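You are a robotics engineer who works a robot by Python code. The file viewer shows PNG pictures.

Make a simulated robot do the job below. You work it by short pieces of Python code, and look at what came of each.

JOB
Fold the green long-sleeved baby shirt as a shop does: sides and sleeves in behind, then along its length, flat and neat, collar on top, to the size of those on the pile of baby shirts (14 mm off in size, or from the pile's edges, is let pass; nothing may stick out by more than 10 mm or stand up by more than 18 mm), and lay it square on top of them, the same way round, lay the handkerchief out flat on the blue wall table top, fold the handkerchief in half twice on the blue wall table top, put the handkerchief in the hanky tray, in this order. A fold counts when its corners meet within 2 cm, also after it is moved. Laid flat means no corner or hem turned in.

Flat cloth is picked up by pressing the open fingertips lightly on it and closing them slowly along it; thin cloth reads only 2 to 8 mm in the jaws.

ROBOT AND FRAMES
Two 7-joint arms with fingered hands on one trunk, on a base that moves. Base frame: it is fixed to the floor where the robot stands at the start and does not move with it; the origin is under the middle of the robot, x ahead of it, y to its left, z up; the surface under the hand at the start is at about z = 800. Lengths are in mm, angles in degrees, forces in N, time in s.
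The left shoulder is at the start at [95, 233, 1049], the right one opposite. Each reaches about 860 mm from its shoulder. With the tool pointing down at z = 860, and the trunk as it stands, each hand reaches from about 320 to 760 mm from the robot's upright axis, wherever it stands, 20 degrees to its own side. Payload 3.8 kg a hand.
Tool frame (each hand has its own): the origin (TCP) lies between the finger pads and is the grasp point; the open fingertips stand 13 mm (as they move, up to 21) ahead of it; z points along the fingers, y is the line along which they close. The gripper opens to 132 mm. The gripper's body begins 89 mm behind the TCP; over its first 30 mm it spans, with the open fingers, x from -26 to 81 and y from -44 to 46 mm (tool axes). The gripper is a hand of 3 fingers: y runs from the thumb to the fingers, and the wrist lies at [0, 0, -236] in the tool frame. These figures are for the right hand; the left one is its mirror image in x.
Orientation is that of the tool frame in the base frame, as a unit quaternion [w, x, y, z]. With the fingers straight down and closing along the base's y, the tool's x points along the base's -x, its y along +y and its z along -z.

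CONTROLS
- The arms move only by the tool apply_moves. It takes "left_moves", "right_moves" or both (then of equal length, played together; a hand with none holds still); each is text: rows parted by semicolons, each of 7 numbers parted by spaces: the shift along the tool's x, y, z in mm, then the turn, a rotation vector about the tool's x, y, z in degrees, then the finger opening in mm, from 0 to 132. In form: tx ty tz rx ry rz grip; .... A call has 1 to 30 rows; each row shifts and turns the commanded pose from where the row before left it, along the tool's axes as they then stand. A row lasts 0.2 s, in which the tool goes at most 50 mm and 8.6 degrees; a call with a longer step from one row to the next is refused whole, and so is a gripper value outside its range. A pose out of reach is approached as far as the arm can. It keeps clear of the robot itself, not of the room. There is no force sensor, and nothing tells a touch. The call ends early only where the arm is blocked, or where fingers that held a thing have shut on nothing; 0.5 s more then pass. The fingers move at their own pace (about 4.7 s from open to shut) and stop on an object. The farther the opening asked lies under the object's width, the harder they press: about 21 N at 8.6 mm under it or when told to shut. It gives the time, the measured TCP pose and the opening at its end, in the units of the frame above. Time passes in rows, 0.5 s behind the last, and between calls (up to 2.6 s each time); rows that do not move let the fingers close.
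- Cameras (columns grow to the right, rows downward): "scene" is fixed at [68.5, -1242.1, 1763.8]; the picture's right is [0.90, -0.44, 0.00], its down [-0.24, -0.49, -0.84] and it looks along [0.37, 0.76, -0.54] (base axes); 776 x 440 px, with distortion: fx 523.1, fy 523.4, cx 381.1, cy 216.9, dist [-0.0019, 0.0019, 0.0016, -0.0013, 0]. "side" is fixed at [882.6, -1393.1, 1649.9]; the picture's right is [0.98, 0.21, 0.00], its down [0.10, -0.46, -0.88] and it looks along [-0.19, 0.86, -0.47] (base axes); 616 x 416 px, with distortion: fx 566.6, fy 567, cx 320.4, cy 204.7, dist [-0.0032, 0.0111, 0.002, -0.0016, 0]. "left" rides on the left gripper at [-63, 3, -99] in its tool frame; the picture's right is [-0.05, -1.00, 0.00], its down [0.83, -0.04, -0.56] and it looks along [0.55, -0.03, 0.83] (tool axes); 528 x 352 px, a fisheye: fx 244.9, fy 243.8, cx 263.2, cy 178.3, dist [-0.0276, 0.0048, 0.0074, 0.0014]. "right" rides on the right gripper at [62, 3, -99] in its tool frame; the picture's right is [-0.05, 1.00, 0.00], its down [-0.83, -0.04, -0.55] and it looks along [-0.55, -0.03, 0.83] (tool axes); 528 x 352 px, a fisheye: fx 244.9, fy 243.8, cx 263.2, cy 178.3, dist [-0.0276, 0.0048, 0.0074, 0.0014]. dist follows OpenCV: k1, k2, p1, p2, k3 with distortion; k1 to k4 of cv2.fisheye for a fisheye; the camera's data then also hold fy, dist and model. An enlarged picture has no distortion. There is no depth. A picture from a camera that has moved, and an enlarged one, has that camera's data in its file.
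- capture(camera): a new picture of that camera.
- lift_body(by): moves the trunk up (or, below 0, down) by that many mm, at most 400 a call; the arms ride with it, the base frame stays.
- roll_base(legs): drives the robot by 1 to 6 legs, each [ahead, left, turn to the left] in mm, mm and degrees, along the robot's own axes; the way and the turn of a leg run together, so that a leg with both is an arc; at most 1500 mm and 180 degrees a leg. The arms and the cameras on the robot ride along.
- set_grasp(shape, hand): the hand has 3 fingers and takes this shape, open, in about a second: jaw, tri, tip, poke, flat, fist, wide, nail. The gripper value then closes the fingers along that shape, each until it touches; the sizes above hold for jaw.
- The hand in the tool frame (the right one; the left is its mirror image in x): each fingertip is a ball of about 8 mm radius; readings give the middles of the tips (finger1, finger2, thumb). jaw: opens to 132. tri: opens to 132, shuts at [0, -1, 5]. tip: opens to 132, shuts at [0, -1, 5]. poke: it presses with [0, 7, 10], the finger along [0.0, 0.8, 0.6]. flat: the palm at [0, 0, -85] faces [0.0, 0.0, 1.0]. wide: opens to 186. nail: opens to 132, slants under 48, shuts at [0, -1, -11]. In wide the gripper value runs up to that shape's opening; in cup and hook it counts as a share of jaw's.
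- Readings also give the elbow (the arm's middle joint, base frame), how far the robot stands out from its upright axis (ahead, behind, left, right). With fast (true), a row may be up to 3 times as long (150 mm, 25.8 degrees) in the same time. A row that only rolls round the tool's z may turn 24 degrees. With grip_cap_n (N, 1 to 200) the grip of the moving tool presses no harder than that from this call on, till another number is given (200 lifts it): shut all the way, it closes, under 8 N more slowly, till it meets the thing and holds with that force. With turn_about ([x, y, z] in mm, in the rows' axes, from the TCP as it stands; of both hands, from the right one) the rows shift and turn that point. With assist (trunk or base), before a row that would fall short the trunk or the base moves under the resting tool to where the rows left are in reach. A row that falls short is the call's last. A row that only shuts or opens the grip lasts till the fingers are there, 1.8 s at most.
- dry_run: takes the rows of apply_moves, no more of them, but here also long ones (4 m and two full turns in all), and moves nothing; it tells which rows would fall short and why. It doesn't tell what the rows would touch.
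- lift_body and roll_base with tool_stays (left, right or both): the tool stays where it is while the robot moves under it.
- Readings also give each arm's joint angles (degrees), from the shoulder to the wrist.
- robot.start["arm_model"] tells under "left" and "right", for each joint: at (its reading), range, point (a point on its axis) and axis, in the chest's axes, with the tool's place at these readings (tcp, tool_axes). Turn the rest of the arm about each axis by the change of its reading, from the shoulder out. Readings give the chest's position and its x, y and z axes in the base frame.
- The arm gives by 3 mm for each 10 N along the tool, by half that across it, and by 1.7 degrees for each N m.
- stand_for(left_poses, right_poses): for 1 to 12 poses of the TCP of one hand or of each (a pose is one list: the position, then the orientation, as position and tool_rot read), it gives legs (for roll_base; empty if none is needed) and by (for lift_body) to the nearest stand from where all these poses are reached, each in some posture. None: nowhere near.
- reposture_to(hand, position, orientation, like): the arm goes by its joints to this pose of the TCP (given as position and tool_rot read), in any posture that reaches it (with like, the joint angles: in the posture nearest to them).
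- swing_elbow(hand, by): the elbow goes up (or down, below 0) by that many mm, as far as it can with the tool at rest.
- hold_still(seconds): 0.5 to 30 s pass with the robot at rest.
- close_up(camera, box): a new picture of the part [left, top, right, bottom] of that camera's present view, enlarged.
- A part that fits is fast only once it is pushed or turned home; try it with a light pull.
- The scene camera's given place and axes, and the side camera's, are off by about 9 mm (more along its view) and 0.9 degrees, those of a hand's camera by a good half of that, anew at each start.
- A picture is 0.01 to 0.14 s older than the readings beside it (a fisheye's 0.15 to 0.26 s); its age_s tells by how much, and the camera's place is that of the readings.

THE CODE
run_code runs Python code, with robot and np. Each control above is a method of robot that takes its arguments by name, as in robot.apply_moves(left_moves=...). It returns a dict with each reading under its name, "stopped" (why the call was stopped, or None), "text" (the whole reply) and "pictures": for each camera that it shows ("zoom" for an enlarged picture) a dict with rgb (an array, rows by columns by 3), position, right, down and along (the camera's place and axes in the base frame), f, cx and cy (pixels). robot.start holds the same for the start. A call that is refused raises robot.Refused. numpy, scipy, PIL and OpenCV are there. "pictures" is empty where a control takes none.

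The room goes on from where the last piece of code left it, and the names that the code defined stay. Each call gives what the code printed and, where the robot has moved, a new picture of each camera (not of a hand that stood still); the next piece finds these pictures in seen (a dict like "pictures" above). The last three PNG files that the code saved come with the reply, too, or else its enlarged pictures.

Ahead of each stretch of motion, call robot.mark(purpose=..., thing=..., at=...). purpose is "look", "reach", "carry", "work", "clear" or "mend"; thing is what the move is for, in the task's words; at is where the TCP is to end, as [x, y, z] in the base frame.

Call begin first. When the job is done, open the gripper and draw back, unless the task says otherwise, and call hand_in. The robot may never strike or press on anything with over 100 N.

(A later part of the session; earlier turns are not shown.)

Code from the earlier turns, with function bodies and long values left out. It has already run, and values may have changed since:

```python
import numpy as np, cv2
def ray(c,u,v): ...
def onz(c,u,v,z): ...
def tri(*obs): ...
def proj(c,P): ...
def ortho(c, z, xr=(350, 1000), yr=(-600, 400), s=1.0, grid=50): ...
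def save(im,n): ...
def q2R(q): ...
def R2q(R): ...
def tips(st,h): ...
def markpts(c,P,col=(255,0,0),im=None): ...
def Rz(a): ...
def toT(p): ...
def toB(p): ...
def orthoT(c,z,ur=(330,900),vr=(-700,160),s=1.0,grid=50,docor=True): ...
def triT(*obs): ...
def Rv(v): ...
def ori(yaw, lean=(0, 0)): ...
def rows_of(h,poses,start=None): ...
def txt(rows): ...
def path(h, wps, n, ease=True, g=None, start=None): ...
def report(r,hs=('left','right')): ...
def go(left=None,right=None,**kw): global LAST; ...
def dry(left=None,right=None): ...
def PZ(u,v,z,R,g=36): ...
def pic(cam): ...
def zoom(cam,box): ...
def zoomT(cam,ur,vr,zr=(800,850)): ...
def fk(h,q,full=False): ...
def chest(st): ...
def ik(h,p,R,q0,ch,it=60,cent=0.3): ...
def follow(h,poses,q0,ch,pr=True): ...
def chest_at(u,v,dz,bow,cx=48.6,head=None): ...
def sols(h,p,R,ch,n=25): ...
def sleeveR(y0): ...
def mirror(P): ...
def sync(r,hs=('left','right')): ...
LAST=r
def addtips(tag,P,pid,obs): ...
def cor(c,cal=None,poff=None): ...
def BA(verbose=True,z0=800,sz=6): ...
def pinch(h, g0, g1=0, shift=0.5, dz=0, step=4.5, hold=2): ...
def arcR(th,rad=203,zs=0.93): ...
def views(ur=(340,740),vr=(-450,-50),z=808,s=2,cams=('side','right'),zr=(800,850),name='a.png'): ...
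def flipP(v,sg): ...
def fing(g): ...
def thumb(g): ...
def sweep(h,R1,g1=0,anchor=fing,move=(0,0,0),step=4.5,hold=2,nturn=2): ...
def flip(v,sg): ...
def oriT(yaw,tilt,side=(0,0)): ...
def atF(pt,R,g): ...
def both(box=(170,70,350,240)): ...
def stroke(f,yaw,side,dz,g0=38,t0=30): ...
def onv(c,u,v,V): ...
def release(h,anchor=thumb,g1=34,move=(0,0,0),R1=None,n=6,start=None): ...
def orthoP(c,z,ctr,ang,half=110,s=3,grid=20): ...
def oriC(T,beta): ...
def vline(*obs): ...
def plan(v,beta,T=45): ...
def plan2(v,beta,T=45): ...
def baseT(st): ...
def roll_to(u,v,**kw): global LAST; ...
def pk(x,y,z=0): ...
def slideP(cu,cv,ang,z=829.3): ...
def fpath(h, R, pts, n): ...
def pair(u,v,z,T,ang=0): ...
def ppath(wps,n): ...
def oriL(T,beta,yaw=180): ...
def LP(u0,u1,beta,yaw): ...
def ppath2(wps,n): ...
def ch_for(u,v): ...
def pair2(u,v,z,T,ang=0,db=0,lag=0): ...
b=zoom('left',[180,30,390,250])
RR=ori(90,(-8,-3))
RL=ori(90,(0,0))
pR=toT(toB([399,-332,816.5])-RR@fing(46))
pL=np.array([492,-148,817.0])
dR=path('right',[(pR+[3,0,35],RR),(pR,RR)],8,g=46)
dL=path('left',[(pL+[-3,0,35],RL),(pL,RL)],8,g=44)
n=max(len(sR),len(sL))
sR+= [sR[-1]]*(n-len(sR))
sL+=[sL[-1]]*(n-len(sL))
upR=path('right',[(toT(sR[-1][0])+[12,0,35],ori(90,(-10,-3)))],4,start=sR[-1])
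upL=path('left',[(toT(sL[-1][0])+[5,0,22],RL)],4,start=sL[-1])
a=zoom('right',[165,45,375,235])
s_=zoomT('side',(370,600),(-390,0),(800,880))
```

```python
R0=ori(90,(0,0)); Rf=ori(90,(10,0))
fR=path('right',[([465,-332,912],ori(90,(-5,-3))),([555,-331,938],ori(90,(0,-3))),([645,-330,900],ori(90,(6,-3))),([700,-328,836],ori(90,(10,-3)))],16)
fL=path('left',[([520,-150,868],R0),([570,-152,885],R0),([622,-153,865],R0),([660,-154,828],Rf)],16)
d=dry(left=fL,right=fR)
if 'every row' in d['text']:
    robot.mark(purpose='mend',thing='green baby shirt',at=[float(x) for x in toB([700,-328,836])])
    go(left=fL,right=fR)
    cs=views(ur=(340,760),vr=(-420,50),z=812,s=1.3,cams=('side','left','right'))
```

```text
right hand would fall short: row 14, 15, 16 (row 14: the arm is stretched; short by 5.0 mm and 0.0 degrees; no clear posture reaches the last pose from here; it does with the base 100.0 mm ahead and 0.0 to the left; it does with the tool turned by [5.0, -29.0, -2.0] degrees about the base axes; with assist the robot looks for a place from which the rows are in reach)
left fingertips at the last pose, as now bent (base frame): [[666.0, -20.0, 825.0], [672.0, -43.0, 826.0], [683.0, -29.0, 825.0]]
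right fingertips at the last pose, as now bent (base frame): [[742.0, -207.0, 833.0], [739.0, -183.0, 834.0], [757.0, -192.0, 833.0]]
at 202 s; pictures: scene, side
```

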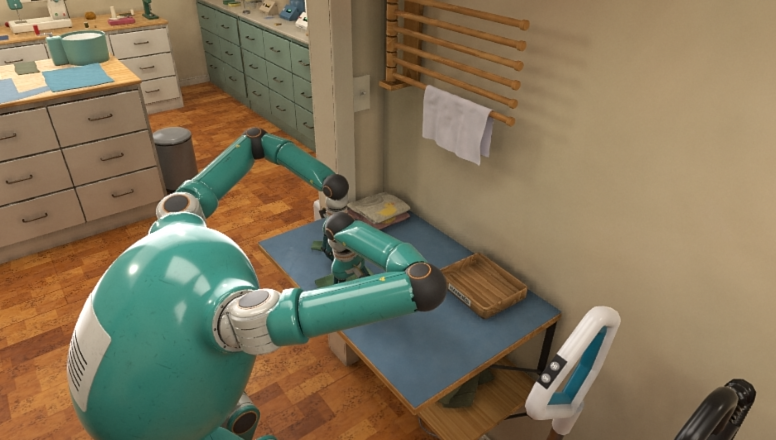

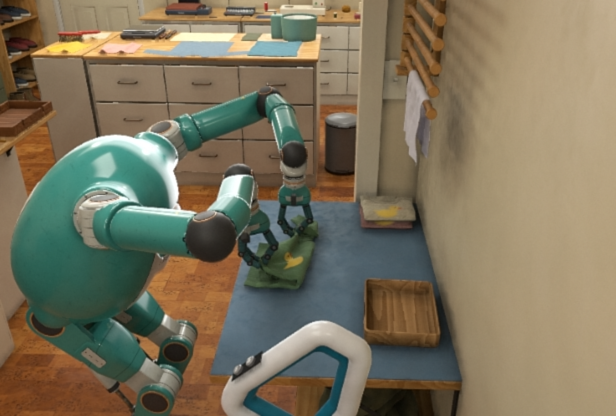

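```python
fR=path('right',[([465,-332,912],ori(90,(-7,-3))),([555,-331,938],ori(90,(-4,-3))),([645,-330,900],ori(90,(-2,-3))),([700,-328,836],ori(90,(-2,-3)))],16)
fL=path('left',[([520,-150,868],R0),([570,-152,885],R0),([622,-153,865],R0),([660,-154,828],ori(90,(3,0)))],16)
d=dry(left=fL,right=fR)
if 'every row' in d['text']:
    robot.mark(purpose='mend',thing='green baby shirt',at=[float(x) for x in toB([700,-328,836])])
    go(left=fL,right=fR)
    cs=views(ur=(340,760),vr=(-420,50),z=812,s=1.3,cams=('side','left','right'))
```

```text
every row is in reach
left fingertips at the last pose, as now bent (base frame): [[667.0, -20.0, 824.0], [672.0, -43.0, 825.0], [684.0, -29.0, 826.0]]
right fingertips at the last pose, as now bent (base frame): [[743.0, -207.0, 831.0], [739.0, -183.0, 832.0], [757.0, -192.0, 834.0]]
t 205.3
left T [ 659.7 -154.5  828.2] err [-0.3 -0.5  0.2] rot err 0.4 w 3.4 tips [[-12.2, 7.4, 3.8], [12.1, 7.7, 3.9], [-0.1, -7.1, 2.0]] tipz [824.8 824.8 825.8] q [123.8, 40.0, -89.0, 57.6, -74.5, 86.7, 43.9]
right T [ 700.9 -328.5  836. ] err [ 0.9 -0.5  0. ] rot err 0.1 w 5.5 tips [[11.1, 9.5, 4.3], [-11.8, 8.3, 3.5], [-0.2, -8.0, 2.5]] tipz [830.8 832.8 833.8] q [120.7, 35.2, -78.9, 46.9, -83.7, 87.2, 37.4]
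at 205 s; pictures: scene, right, left, side, a.png
```

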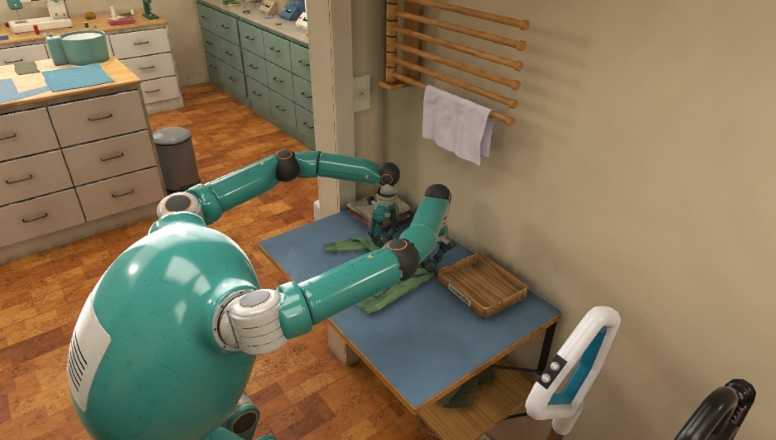

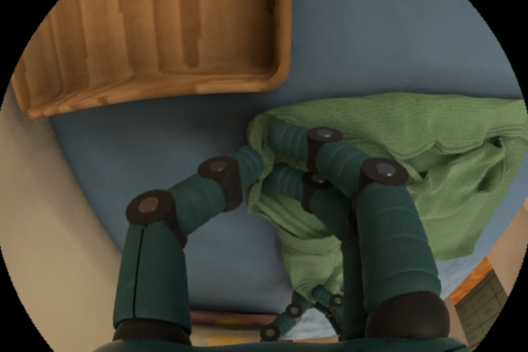

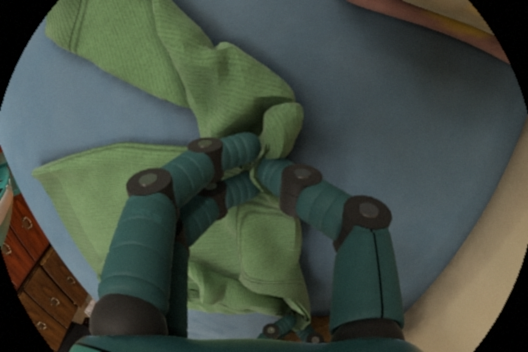

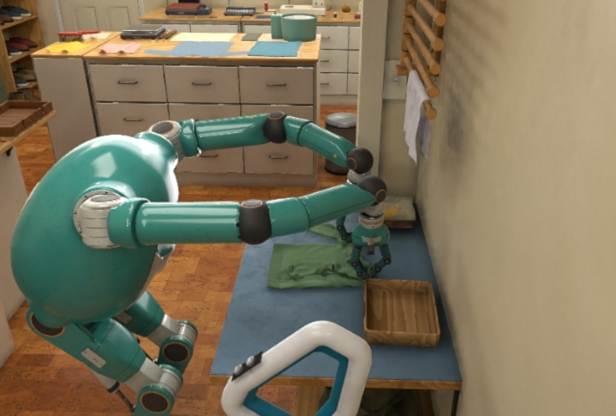

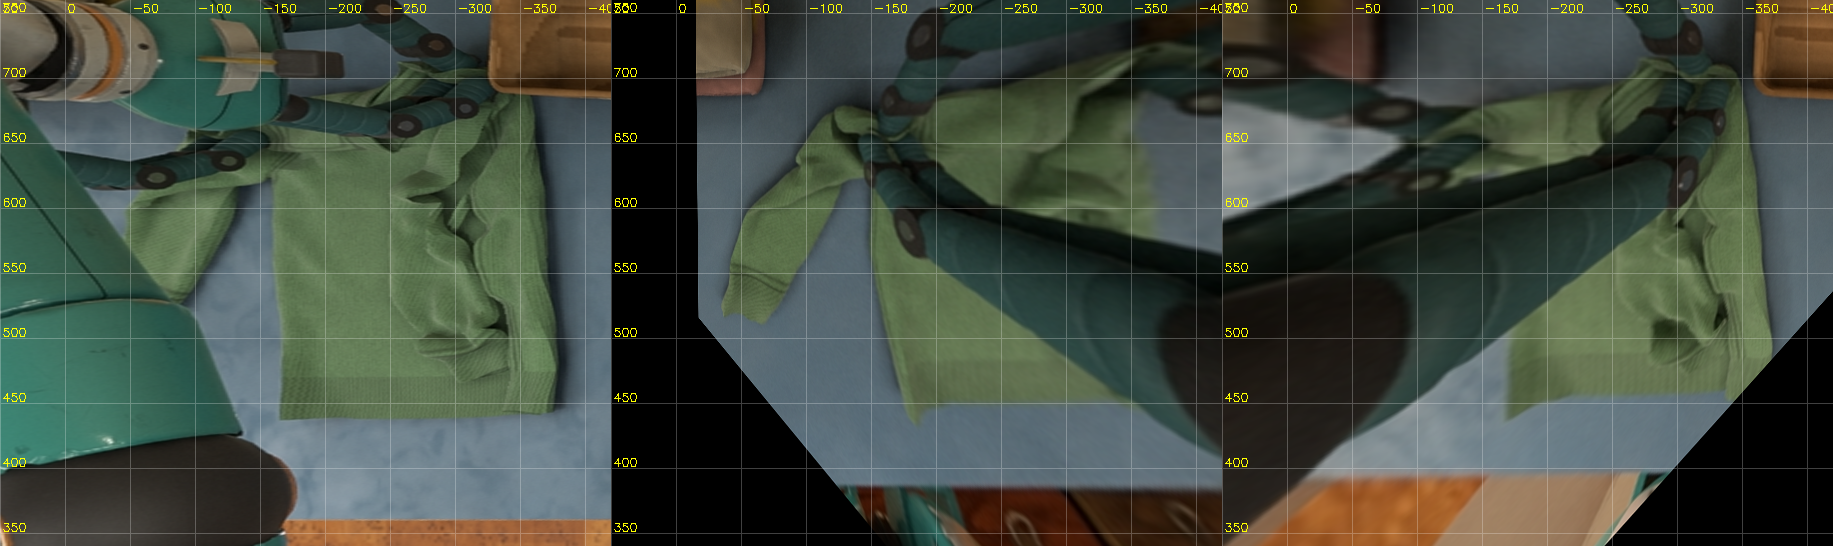

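```python
a=zoom('right',[220,70,460,310]); b=zoom('left',[150,70,390,330]); s_=zoomT('side',(430,760),(-390,-20),(800,850))
save(a['rgb'],'a.png'); save(b['rgb'],'b.png'); save(s_['rgb'],'c.png')
```

```text
at 205 s; pictures: a.png, b.png, c.png
```

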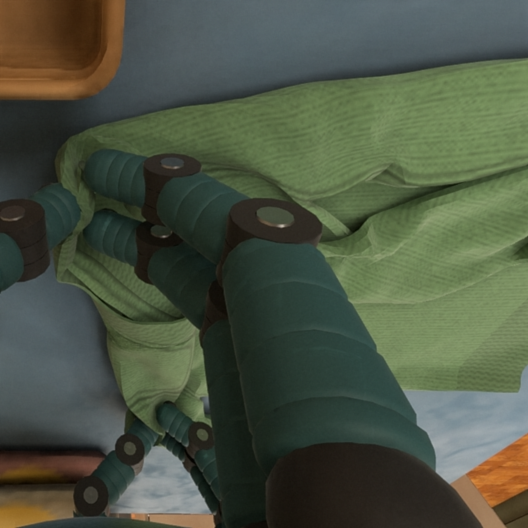

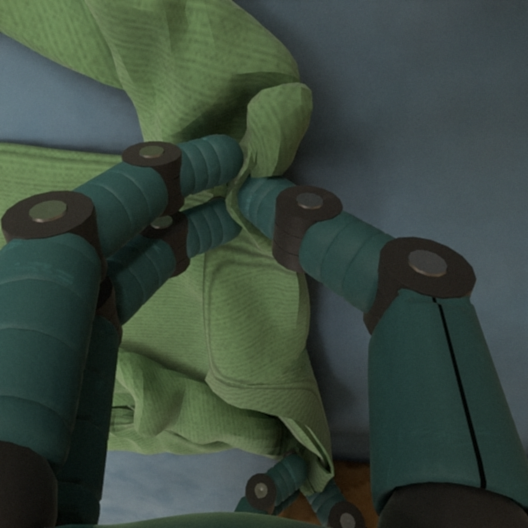

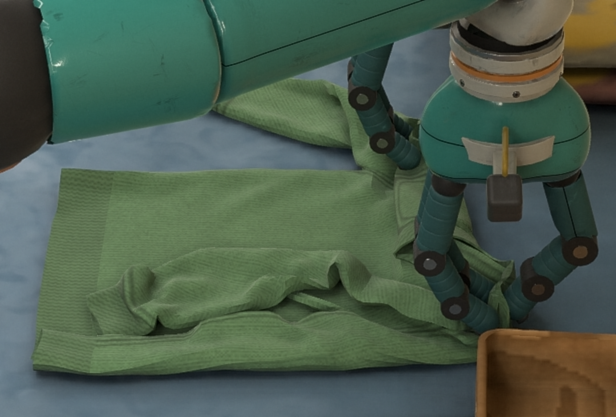

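```python
robot.mark(purpose='mend',thing='green baby shirt shoulders',at=[float(x) for x in toB([660,-310,905])])
relR=release('right',anchor=fing,g1=30,move=(3,0,10),n=5); relL=release('left',anchor=fing,g1=30,move=(3,0,10),n=5)
pr_=toT(relR[-1][0]); pl=toT(relL[-1][0])
upR=path('right',[(pr_+[0,0,35],relR[-1][1]),([680,-322,915],ori(90,(-5,-3)))],7,g=34,start=relR[-1])
upL=path('left',[(pl+[0,0,35],relL[-1][1]),([655,-170,915],ori(90,(-3,3)))],7,g=34,start=relL[-1])
go(left=relL+upL,right=relR+upR)
cs=views(ur=(420,800),vr=(-400,0),z=812,s=1.4,cams=('side','left','right'))
a=zoom('right',[170,40,430,280]); b=zoom('left',[100,40,360,280]); save(np.hstack([b['rgb'],a['rgb']]),'b.png')
```

```text
t 208.1
left T [ 655.3 -170.   915.3] err [0.3 0.  0.3] rot err 0.2 w 33.6 tips [[-10.9, 24.8, 4.9], [12.6, 25.4, 4.9], [0.2, -26.0, 3.7]] tipz [908.5 909.7 913. ] q [131.9, 45.1, -87.7, 65.7, -72.9, 86.8, 49.1]
right T [ 681.4 -322.8  915.4] err [ 1.4 -0.8  0.4] rot err 0.2 w 34.1 tips [[12.7, 24.8, 5.5], [-11.9, 25.1, 4.6], [-0.4, -26.2, 5.0]] tipz [907.1 909.2 912.8] q [126.8, 41.0, -77.2, 57.6, -82.8, 91.3, 44.4]
at 208 s; pictures: scene, right, left, side, a.png, b.png
```

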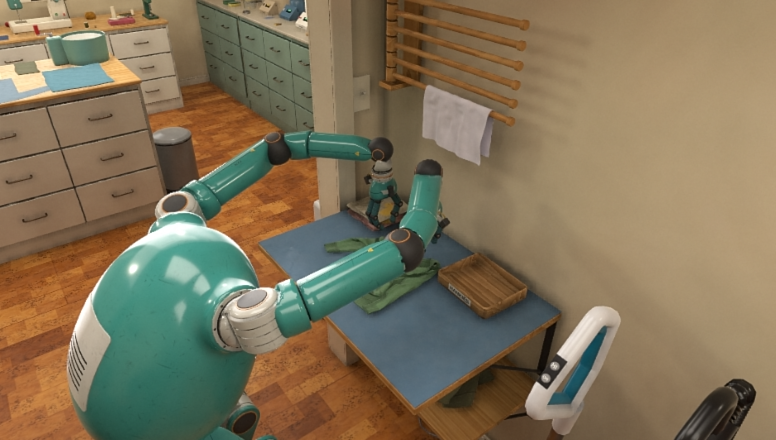

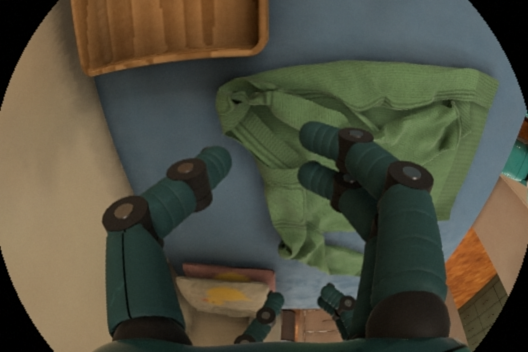

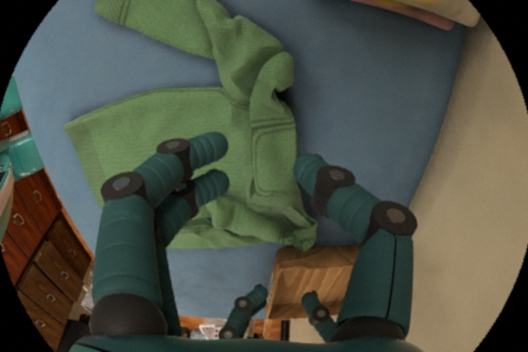

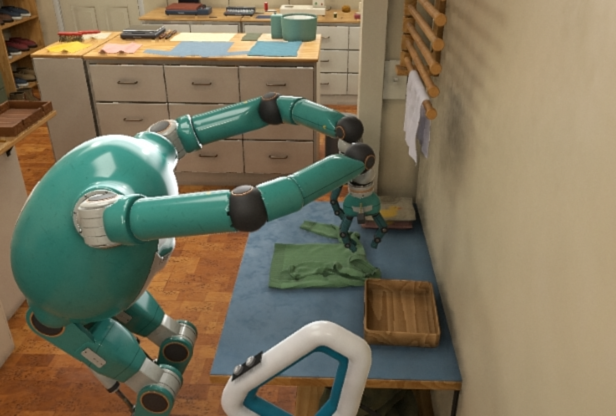

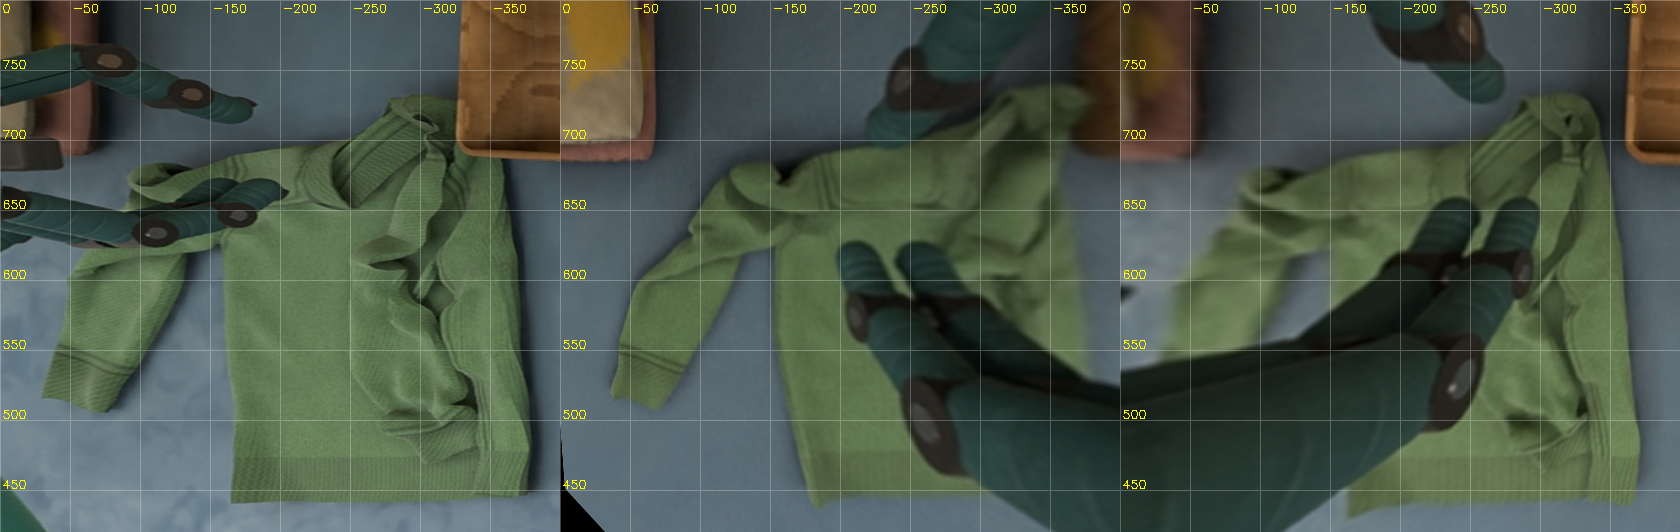

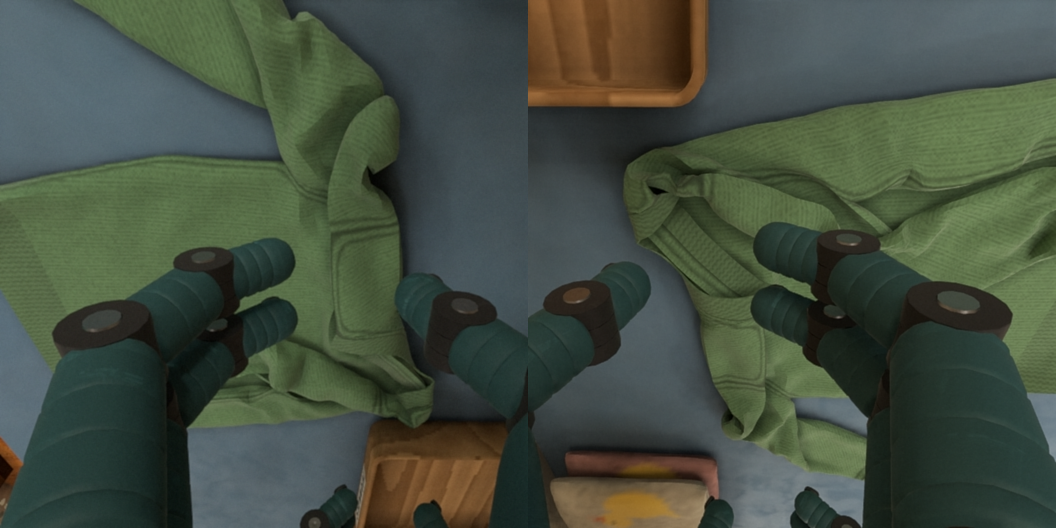

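```python
a=zoom('right',[210,70,350,180]); b=zoom('left',[210,80,340,260]); s_=zoomT('side',(580,740),(-370,-150),(800,840))
save(a['rgb'],'a.png'); save(b['rgb'],'b.png'); save(s_['rgb'],'c.png')
```

```text
at 208 s; pictures: a.png, b.png, c.png
```

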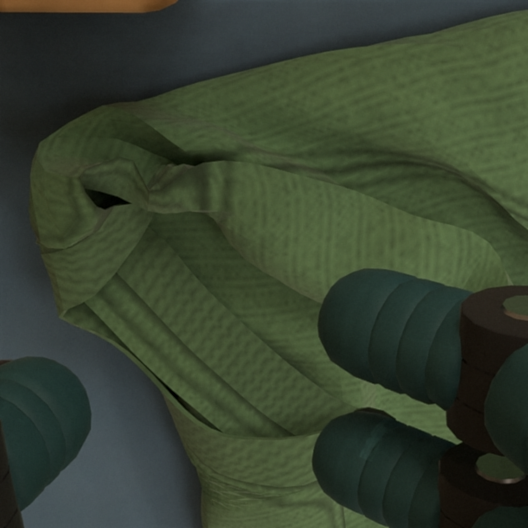

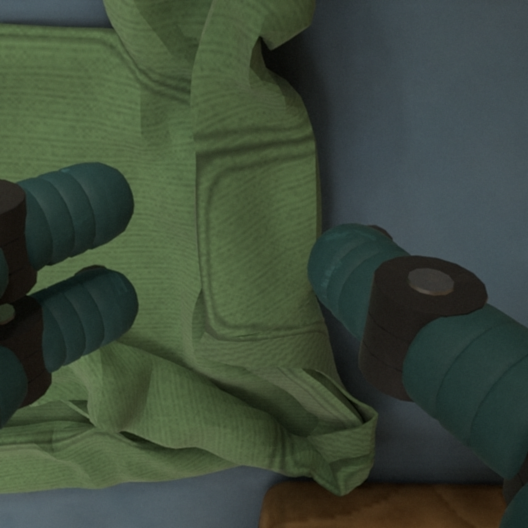

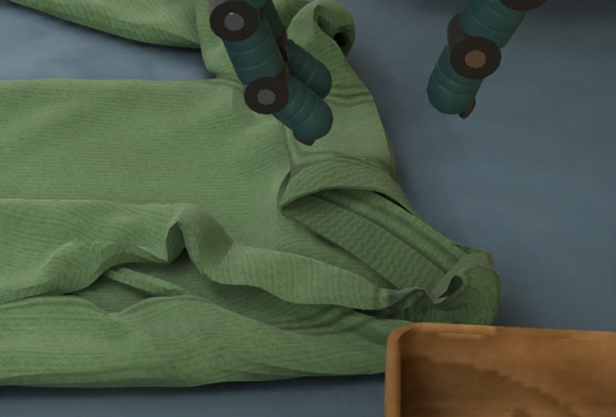

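```python
print('R ridge seam end',triT((a,212,185),(s_,385,295)))
print('R ridge mid',triT((a,160,190),(s_,425,298)))
print('collar left tip',triT((s_,281,208),(b,198,355)))
a2=zoom('right',[255,185,335,275]); b2=zoom('left',[200,40,320,180]); sc=zoomT('scene',(600,720),(-240,-60),(800,830))
save(a2['rgb'],'a.png'); save(b2['rgb'],'b.png'); save(sc['rgb'],'c.png')
```

```text
R ridge seam end (array([ 687. , -326.2,  823.7]), [1.5, 1.5])
R ridge mid (array([ 700.8, -324.2,  821.1]), [2.7, 2.7])
collar left tip (array([ 652. , -271.9,  825.1]), [1.0, 1.0])
at 208 s; pictures: a.png, b.png, c.png
```

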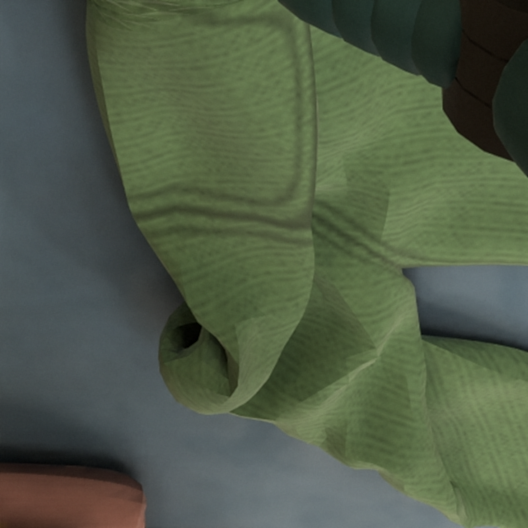

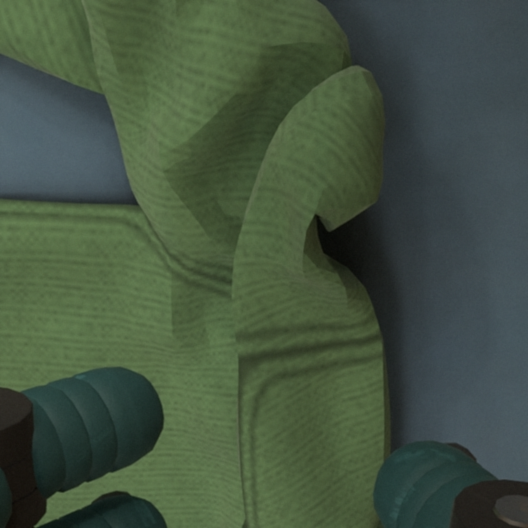

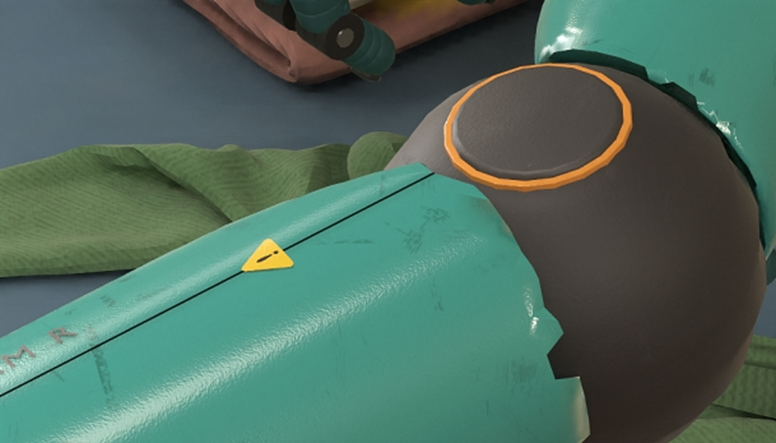

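```python
print('seam end',triT((a2,313,228),(b2,238,358)))
print('seam corner',triT((a2,293,203),(b2,256,385)))
print('fold seam',triT((a2,132,218),(b2,382,345)))
print('armpit',triT((a2,402,268),(b2,137,205)))
print('sleeve apex',triT((a2,215,413),(b2,358,66)))
print('back seam at tail',triT((a2,315,205),(b2,232,290)))
```

```text
seam end (array([ 649. , -183.5,  833.4]), [1.5, 1.5])
seam corner (array([ 653.5, -190.8,  833.5]), [1.6, 1.6])
fold seam (array([ 685.9, -180.6,  829.7]), [1.0, 1.0])
armpit (array([ 625.2, -152.1,  816.9]), [0.5, 0.5])
sleeve apex (array([ 670. , -119. ,  835.2]), [3.3, 3.3])
back seam at tail (array([ 647.1, -172.3,  817. ]), [1.7, 1.7])
at 208 s; pictures: none, as the robot has not moved
```

```python
RL=oriT(90,25); RR=ori(5,(-8,0))
pL=atF([630,-181,842],RL,40)[0]
hL=path('left',[(pL,RL)],12,g=40)
hR=path('right',[([676,-322,895],ori(35,(-7,0))),([676,-322,862],RR)],14,g=26)
d=dry(left=hL,right=None); d2=dry(right=hR)
hL+= [hL[-1]]*2
if 'every row' in d['text'] and 'every row' in d2['text']:
    robot.mark(purpose='mend',thing='green baby shirt shoulders',at=[float(x) for x in toB([676,-322,862])])
    go(left=hL,right=hR)
    a=zoom('right',[184,60,344,220]); b=zoom('left',[174,60,354,240]); s_=zoomT('side',(580,740),(-370,-150),(800,870))
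    save(np.hstack([b['rgb'],a['rgb']]),'a.png'); save(s_['rgb'],'b.png')
```

```text
every row is in reach
left fingertips at the last pose, as now bent (base frame): [[653.0, -50.0, 843.0], [658.0, -73.0, 843.0], [701.0, -53.0, 866.0]]
every row is in reach
right fingertips at the last pose, as now bent (base frame): [[708.0, -171.0, 855.0], [730.0, -165.0, 859.0], [733.0, -217.0, 859.0]]
t 211.2
left T [ 653.7 -180.5  858.5] err [0.2 0.5 0. ] rot err 0.3 w 39.4 tips [[-11.8, 28.3, 5.2], [11.7, 27.9, 5.2], [-0.1, -28.8, 4.6]] tipz [841.9 842.1 866.4] q [130.7, 50.6, -94.7, 93.6, -99.0, 69.2, 75.4]
right T [ 677.5 -322.4  862.8] err [ 1.5 -0.4  0.8] rot err 0.1 w 27.4 tips [[12.3, 21.2, 4.3], [-11.9, 20.3, 4.4], [0.6, -21.6, 4.3]] tipz [856.6 859.9 858.7] q [124.8, 42.5, -83.5, 66.0, -85.2, 83.7, 135.4]
at 211 s; pictures: scene, right, left, side, a.png, b.png
```

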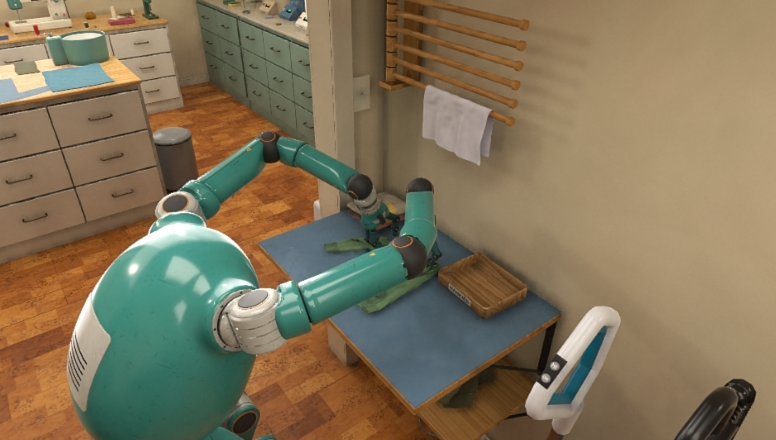

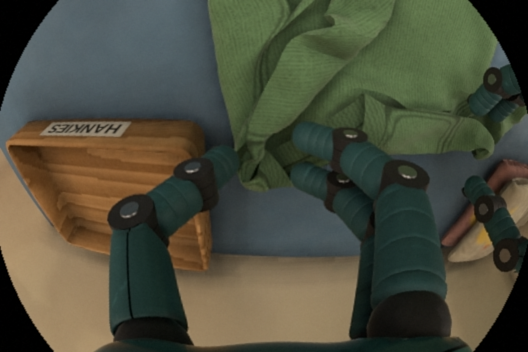

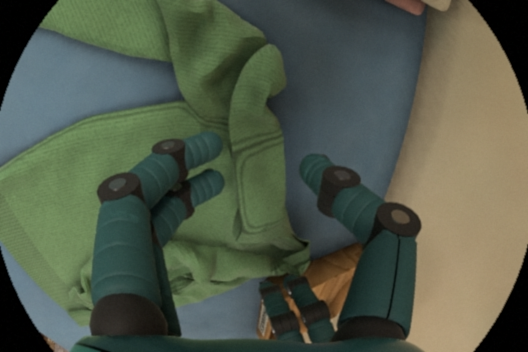

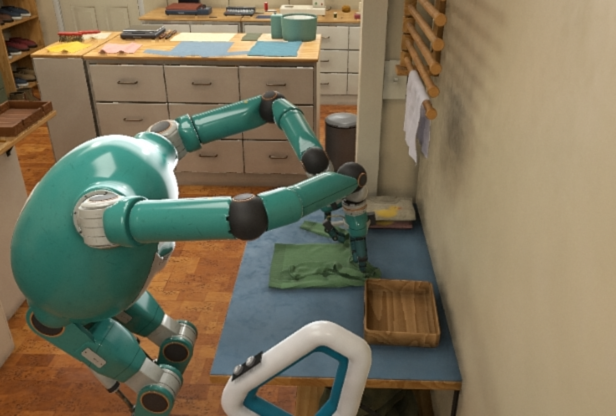

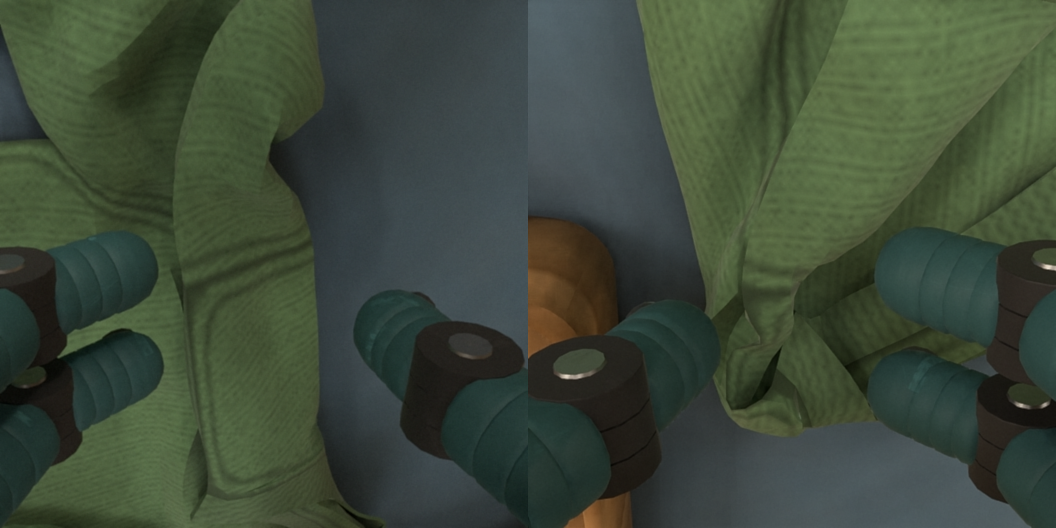

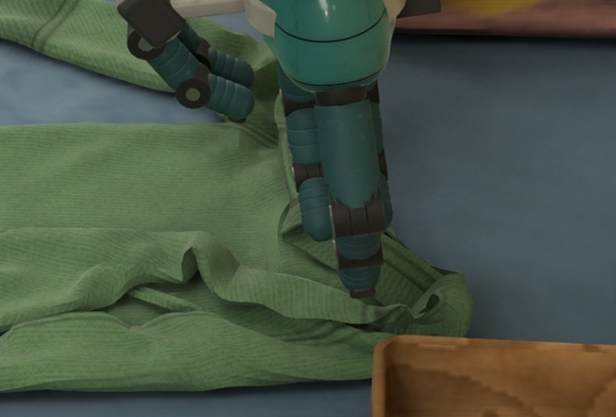

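```python
for px in [(217,290),(218,240),(250,175),(285,90),(268,300),(300,262),(355,218),(420,150),(180,290),(150,170)]:
    print(px,[np.round(toT(onz(cor(a),*px,z))).tolist() for z in (815,825,835)])
print(triT((a,240,285),(s_,372,302)))
for px in [(178,240),(185,330),(195,430),(312,240),(318,400)]:
    print('L',px,[np.round(toT(onz(cor(b),*px,z))).tolist() for z in (815,825,835)])
print(triT((b,178,268),(a2,313,228)), triT((b,178,268),(b2,238,358)))
```

```text
(217, 290) [[696.0, -333.0, 815.0], [690.0, -332.0, 825.0], [683.0, -332.0, 835.0]]
(218, 240) [[683.0, -332.0, 815.0], [677.0, -332.0, 825.0], [671.0, -331.0, 835.0]]
(250, 175) [[667.0, -325.0, 815.0], [663.0, -325.0, 825.0], [658.0, -325.0, 835.0]]
(285, 90) [[650.0, -319.0, 815.0], [646.0, -320.0, 825.0], [643.0, -320.0, 835.0]]
(268, 300) [[699.0, -320.0, 815.0], [692.0, -321.0, 825.0], [685.0, -321.0, 835.0]]
(300, 262) [[688.0, -313.0, 815.0], [682.0, -314.0, 825.0], [676.0, -315.0, 835.0]]
(355, 218) [[676.0, -302.0, 815.0], [671.0, -304.0, 825.0], [666.0, -305.0, 835.0]]
(420, 150) [[661.0, -291.0, 815.0], [657.0, -293.0, 825.0], [652.0, -296.0, 835.0]]
(180, 290) [[697.0, -341.0, 815.0], [690.0, -340.0, 825.0], [683.0, -339.0, 835.0]]
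(150, 170) [[667.0, -346.0, 815.0], [662.0, -345.0, 825.0], [658.0, -343.0, 835.0]]
(array([ 687.5, -326.7,  827.9]), [1.1, 1.1])
L (178, 240) [[651.0, -177.0, 815.0], [648.0, -173.0, 825.0], [645.0, -168.0, 835.0]]
L (185, 330) [[653.0, -203.0, 815.0], [649.0, -197.0, 825.0], [646.0, -190.0, 835.0]]
L (195, 430) [[655.0, -240.0, 815.0], [652.0, -230.0, 825.0], [648.0, -221.0, 835.0]]
L (312, 240) [[689.0, -182.0, 815.0], [684.0, -177.0, 825.0], [678.0, -173.0, 835.0]]
L (318, 400) [[698.0, -240.0, 815.0], [691.0, -231.0, 825.0], [685.0, -222.0, 835.0]]
(array([ 646.9, -177.9,  828.4]), [0.1, 0.1]) (array([ 651.1, -188.2,  815.3]), [3.3, 3.3])
at 211 s; pictures: none, as the robot has not moved
```

```python
RR=ori(-10,(-5,10)); pR=toT(toB([674,-340,825.5])-RR@thumb(26))
dR=path('right',[(pR,RR)],5,g=26)
dL=fpath('left',RL,[(631,-182,818.5,40)],5)
sR=[]; sL=[]
st=dR[-1]; a_=st[0]+RR@thumb(26)
for g in [26,26,26,22,18,14,10,6,2,0,0,0]: sR.append((a_-RR@thumb(max(g,4)),RR,g))
for (u,g) in [(638,40),(646,37),(653,32),(658,27),(661,22),(662,17),(662,12),(662,8),(662,4),(662,0),(662,0),(662,0)]:
    sL.append((toB([u,-182,818.5])-RL@fing(max(g,4)),RL,g))
print([np.round(toT(p+R@thumb(max(g,4)))).tolist() for p,R,g in sL])
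uR=path('right',[(toT(sR[-1][0])+[0,-4,40],ori(0,(-5,5)))],4,start=sR[-1]); uL=path('left',[(toT(sL[-1][0])+[8,3,40],oriT(90,18))],4,start=sL[-1])
d=dry(left=dL+sL+uL,right=dR+sR+uR)
if 'every row' in d['text']:
    go(left=dL+sL+uL,right=dR+sR+uR,grip_cap_n=16)
    a=zoom('right',[164,40,364,240]); b=zoom('left',[164,50,364,250]); s_=zoomT('side',(560,760),(-370,-120),(800,890))
    save(np.hstack([b['rgb'],a['rgb']]),'a.png'); save(s_['rgb'],'b.png')
```

```text
[[690.0, -182.0, 843.0], [695.0, -182.0, 842.0], [697.0, -182.0, 840.0], [698.0, -182.0, 838.0], [696.0, -182.0, 836.0], [693.0, -182.0, 834.0], [688.0, -182.0, 832.0], [685.0, -182.0, 830.0], [681.0, -182.0, 828.0], [681.0, -182.0, 828.0], [681.0, -182.0, 828.0], [681.0, -182.0, 828.0]]
every row is in reach
left fingertips at the last pose, as now bent (base frame): [[672.0, -44.0, 854.0], [676.0, -68.0, 854.0], [727.0, -46.0, 872.0]]
right fingertips at the last pose, as now bent (base frame): [[712.0, -185.0, 860.0], [735.0, -181.0, 863.0], [731.0, -224.0, 866.0]]
t 217.1
left T [ 676.6 -179.1  867.7] err [-0.6 -0.1  0.3] rot err 0.4 w 0.0 tips [[-12.6, 5.8, 6.0], [12.2, 3.6, 5.8], [-0.2, -5.6, 5.3]] tipz [860.2 861.1 864.4] q [130.1, 46.6, -92.4, 79.2, -88.8, 73.2, 62.1]
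right T [ 677.4 -332.5  869.1] err [1.7 0.1 1.2] rot err 0.4 w 4.8 tips [[12.1, 7.4, 3.6], [-12.0, 7.1, 4.8], [-0.4, -5.2, 1.0]] tipz [863.8 864.8 868.6] q [126.5, 38.9, -85.0, 59.7, -85.0, 89.6, 137.3]
at 217 s; pictures: scene, right, left, side, a.png, b.png
```

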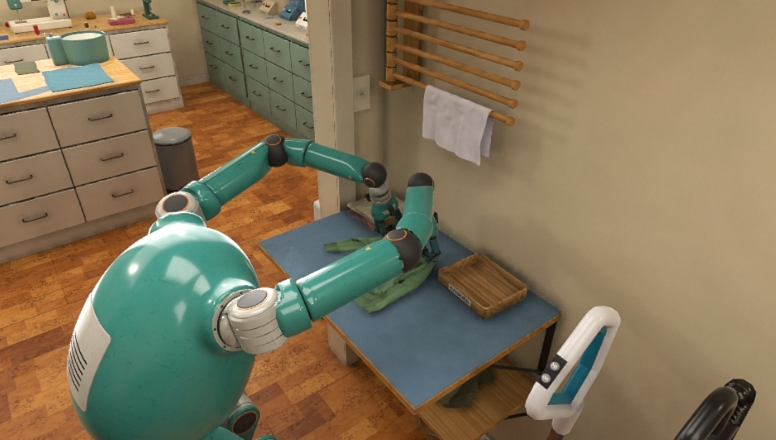

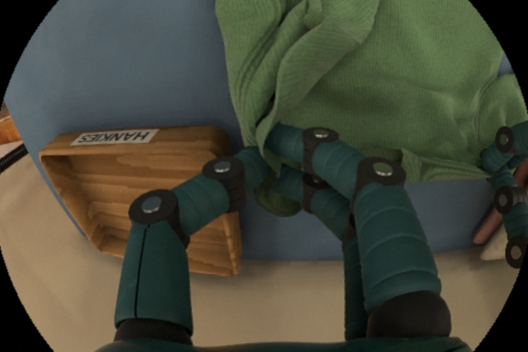

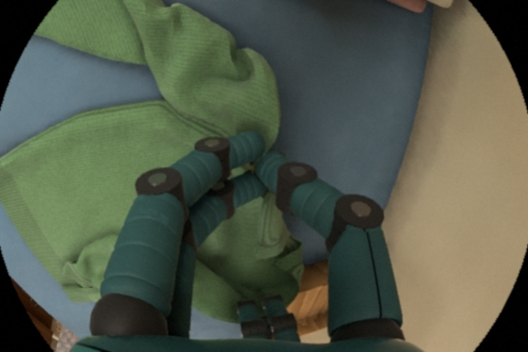

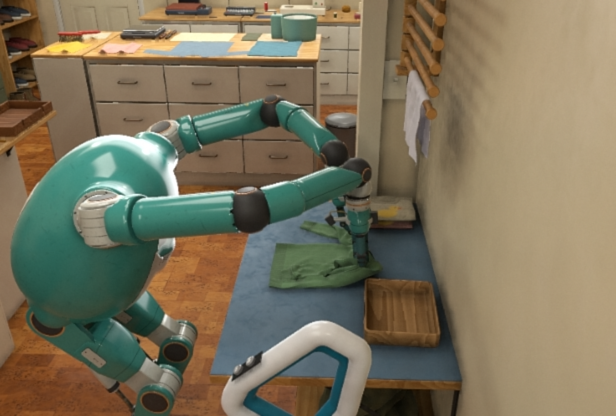

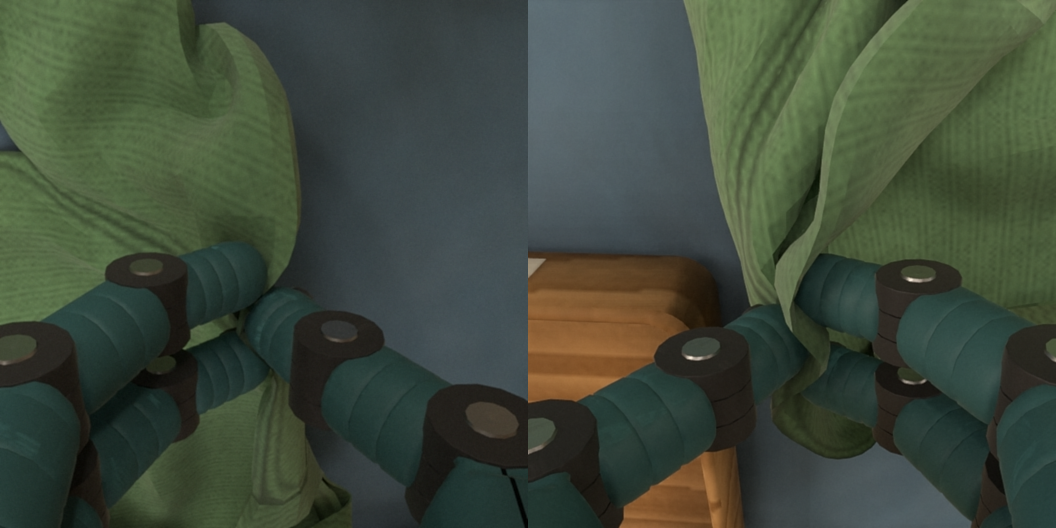

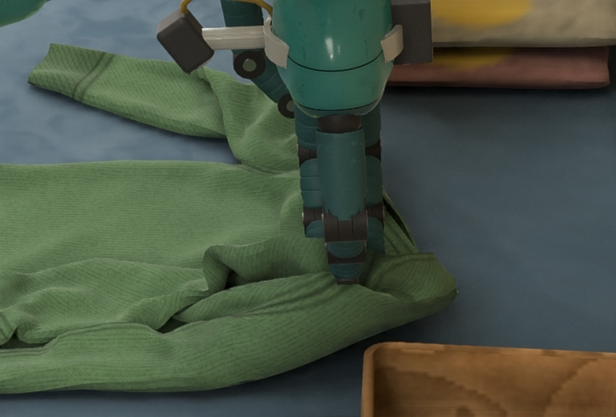

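```python
a=zoom('right',[400,70,520,220]); sc=zoomT('scene',(600,760),(-260,-80),(800,890)); b=zoom('left',[225,110,305,200])
save(a['rgb'],'a.png'); save(sc['rgb'],'b.png'); save(b['rgb'],'c.png')
```

```text
at 218 s; pictures: a.png, b.png, c.png
```

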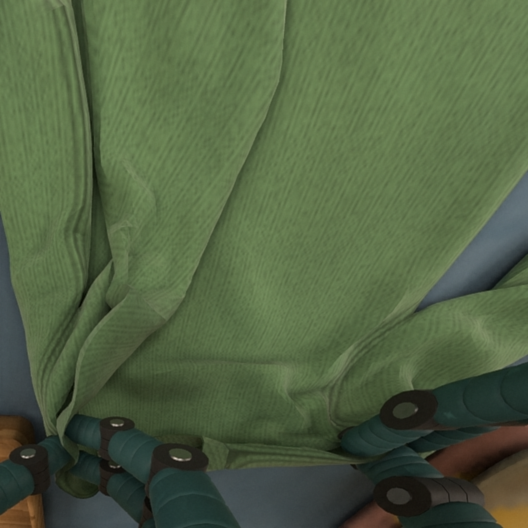

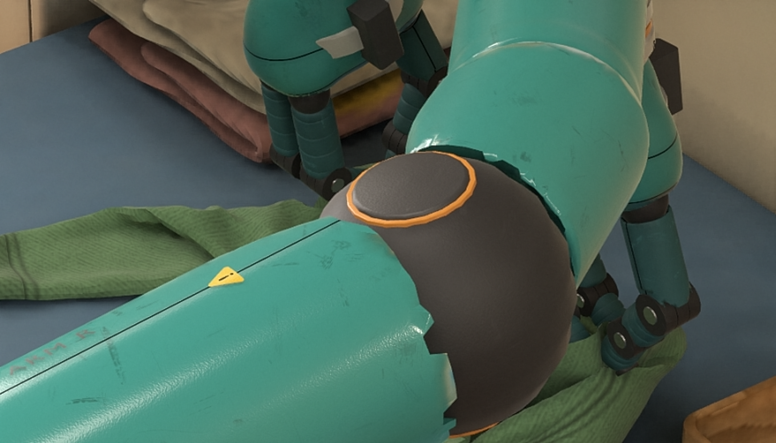

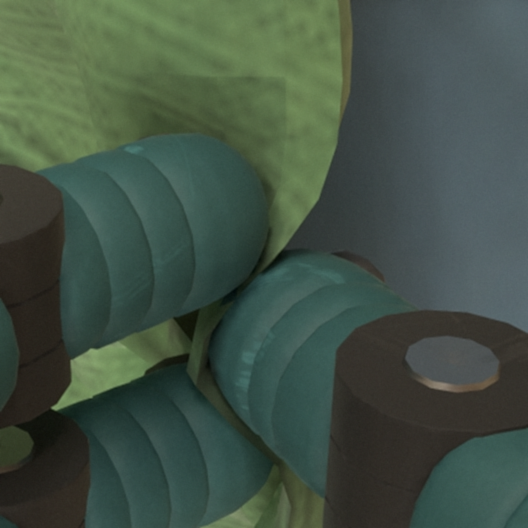

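```python
RU=ori(90,(-5,0))
lR=path('right',[([650,-338,940],ori(35,(-5,0))),([560,-340,1050],ori(75,(-5,-5))),([460,-340,1125],ori(90,(-5,-8))),([390,-340,1148],ori(90,(0,-10)))],20)
lL=path('left',[([655,-160,940],oriT(90,12)),([562,-136,1052],ori(90,(-8,4))),([460,-127,1128],ori(90,(-5,8))),([390,-125,1152],ori(90,(0,10)))],20)
d=dry(left=lL,right=lR)
ch=chest(LAST)
for h,P in(('left',lL),('right',lR)): follow(h,P[3::4],LAST[h+'_joint angles'],ch)
```

```text
every row is in reach
left fingertips at the last pose, as now bent (base frame): [[399.0, -41.0, 1145.0], [405.0, -64.0, 1150.0], [413.0, -51.0, 1148.0]]
right fingertips at the last pose, as now bent (base frame): [[442.0, -274.0, 1142.0], [437.0, -251.0, 1146.0], [452.0, -261.0, 1147.0]]
[ 661.4 -163.1  925.3] [133.0, 49.0, -88.0, 77.0, -83.0, 83.0, 57.0] err 0.0 margin 32 elbow [ 418.7   69.  1145.9]
[ 607.1 -145.9 1007. ] [140.0, 56.0, -84.0, 83.0, -74.0, 91.0, 58.0] err 0.0 margin 24 elbow [ 392.3  100.  1186.3]
[ 533.4 -132.  1077.8] [147.0, 64.0, -80.0, 91.0, -64.0, 98.0, 64.0] err 0.0 margin 17 elbow [ 359.5  132.8 1215.5]
[ 449.  -126.4 1132.9] [152.0, 69.0, -72.0, 98.0, -53.0, 104.0, 73.0] err 0.0 margin 11 elbow [ 332.7  155.6 1231.1]
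[ 390. -125. 1152.] [152.0, 71.0, -66.0, 103.0, -45.0, 107.0, 80.0] err 0.0 margin 8 elbow [ 323.   165.2 1233.5]
[ 665.2 -335.8  905.9] [132.0, 44.0, -89.0, 65.0, -78.0, 88.0, 119.0] err 0.0 margin 27 elbow [ 423.1 -528.9 1133.3]
[ 630.3 -339.3  972.3] [138.0, 51.0, -88.0, 73.0, -72.0, 90.0, 94.0] err 0.0 margin 25 elbow [ 402.8 -559.9 1170.9]
[ 565.3 -339.9 1044.8] [144.0, 58.0, -83.0, 84.0, -65.0, 95.0, 76.0] err 0.0 margin 20 elbow [ 373.4 -593.3 1204.6]
[ 468.1 -340.  1121. ] [151.0, 65.0, -74.0, 96.0, -56.0, 102.0, 72.0] err 0.0 margin 13 elbow [ 339.3 -622.2 1231.3]
[ 390. -340. 1148.] [152.0, 68.0, -66.0, 102.0, -46.0, 105.0, 81.0] err 0.0 margin 10 elbow [ 325.8 -635.1 1236.6]
at 218 s; pictures: scene, side
```

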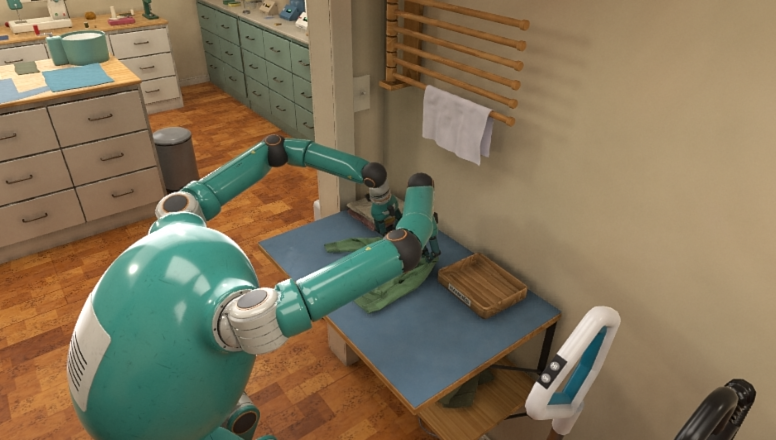

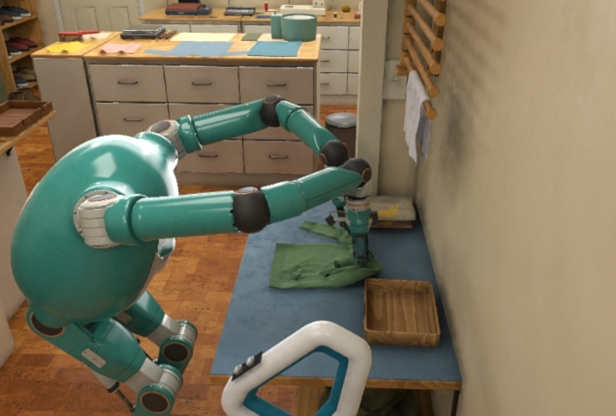

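```python
robot.mark(purpose='mend',thing='green baby shirt',at=[float(x) for x in toB([390,-340,1148])])
go(left=lL[:9],right=lR[:9])
s_=zoomT('side',(400,760),(-370,-50),(800,1050)); save(s_['rgb'],'a.png')
```

```text
t 220.5
left T [ 589.6 -141.3 1026.3] err [0.4 0.3 0.5] rot err 0.2 w 0.0 tips [[-12.6, 5.8, 6.0], [12.2, 3.6, 5.8], [-0.2, -5.6, 5.3]] tipz [1018.8 1020.6 1021.9] q [143.1, 58.6, -84.7, 85.5, -70.6, 92.3, 59.2]
right T [ 617.3 -339.6  990.7] err [0.9 0.1 0.6] rot err 0.4 w 3.4 tips [[12.1, 7.4, 3.6], [-12.0, 7.1, 4.8], [-0.4, -5.2, 1.0]] tipz [985.6 986.6 990. ] q [133.1, 51.6, -75.2, 75.7, -77.7, 97.7, 90.8]
at 220 s; pictures: scene, right, left, side, a.png
```

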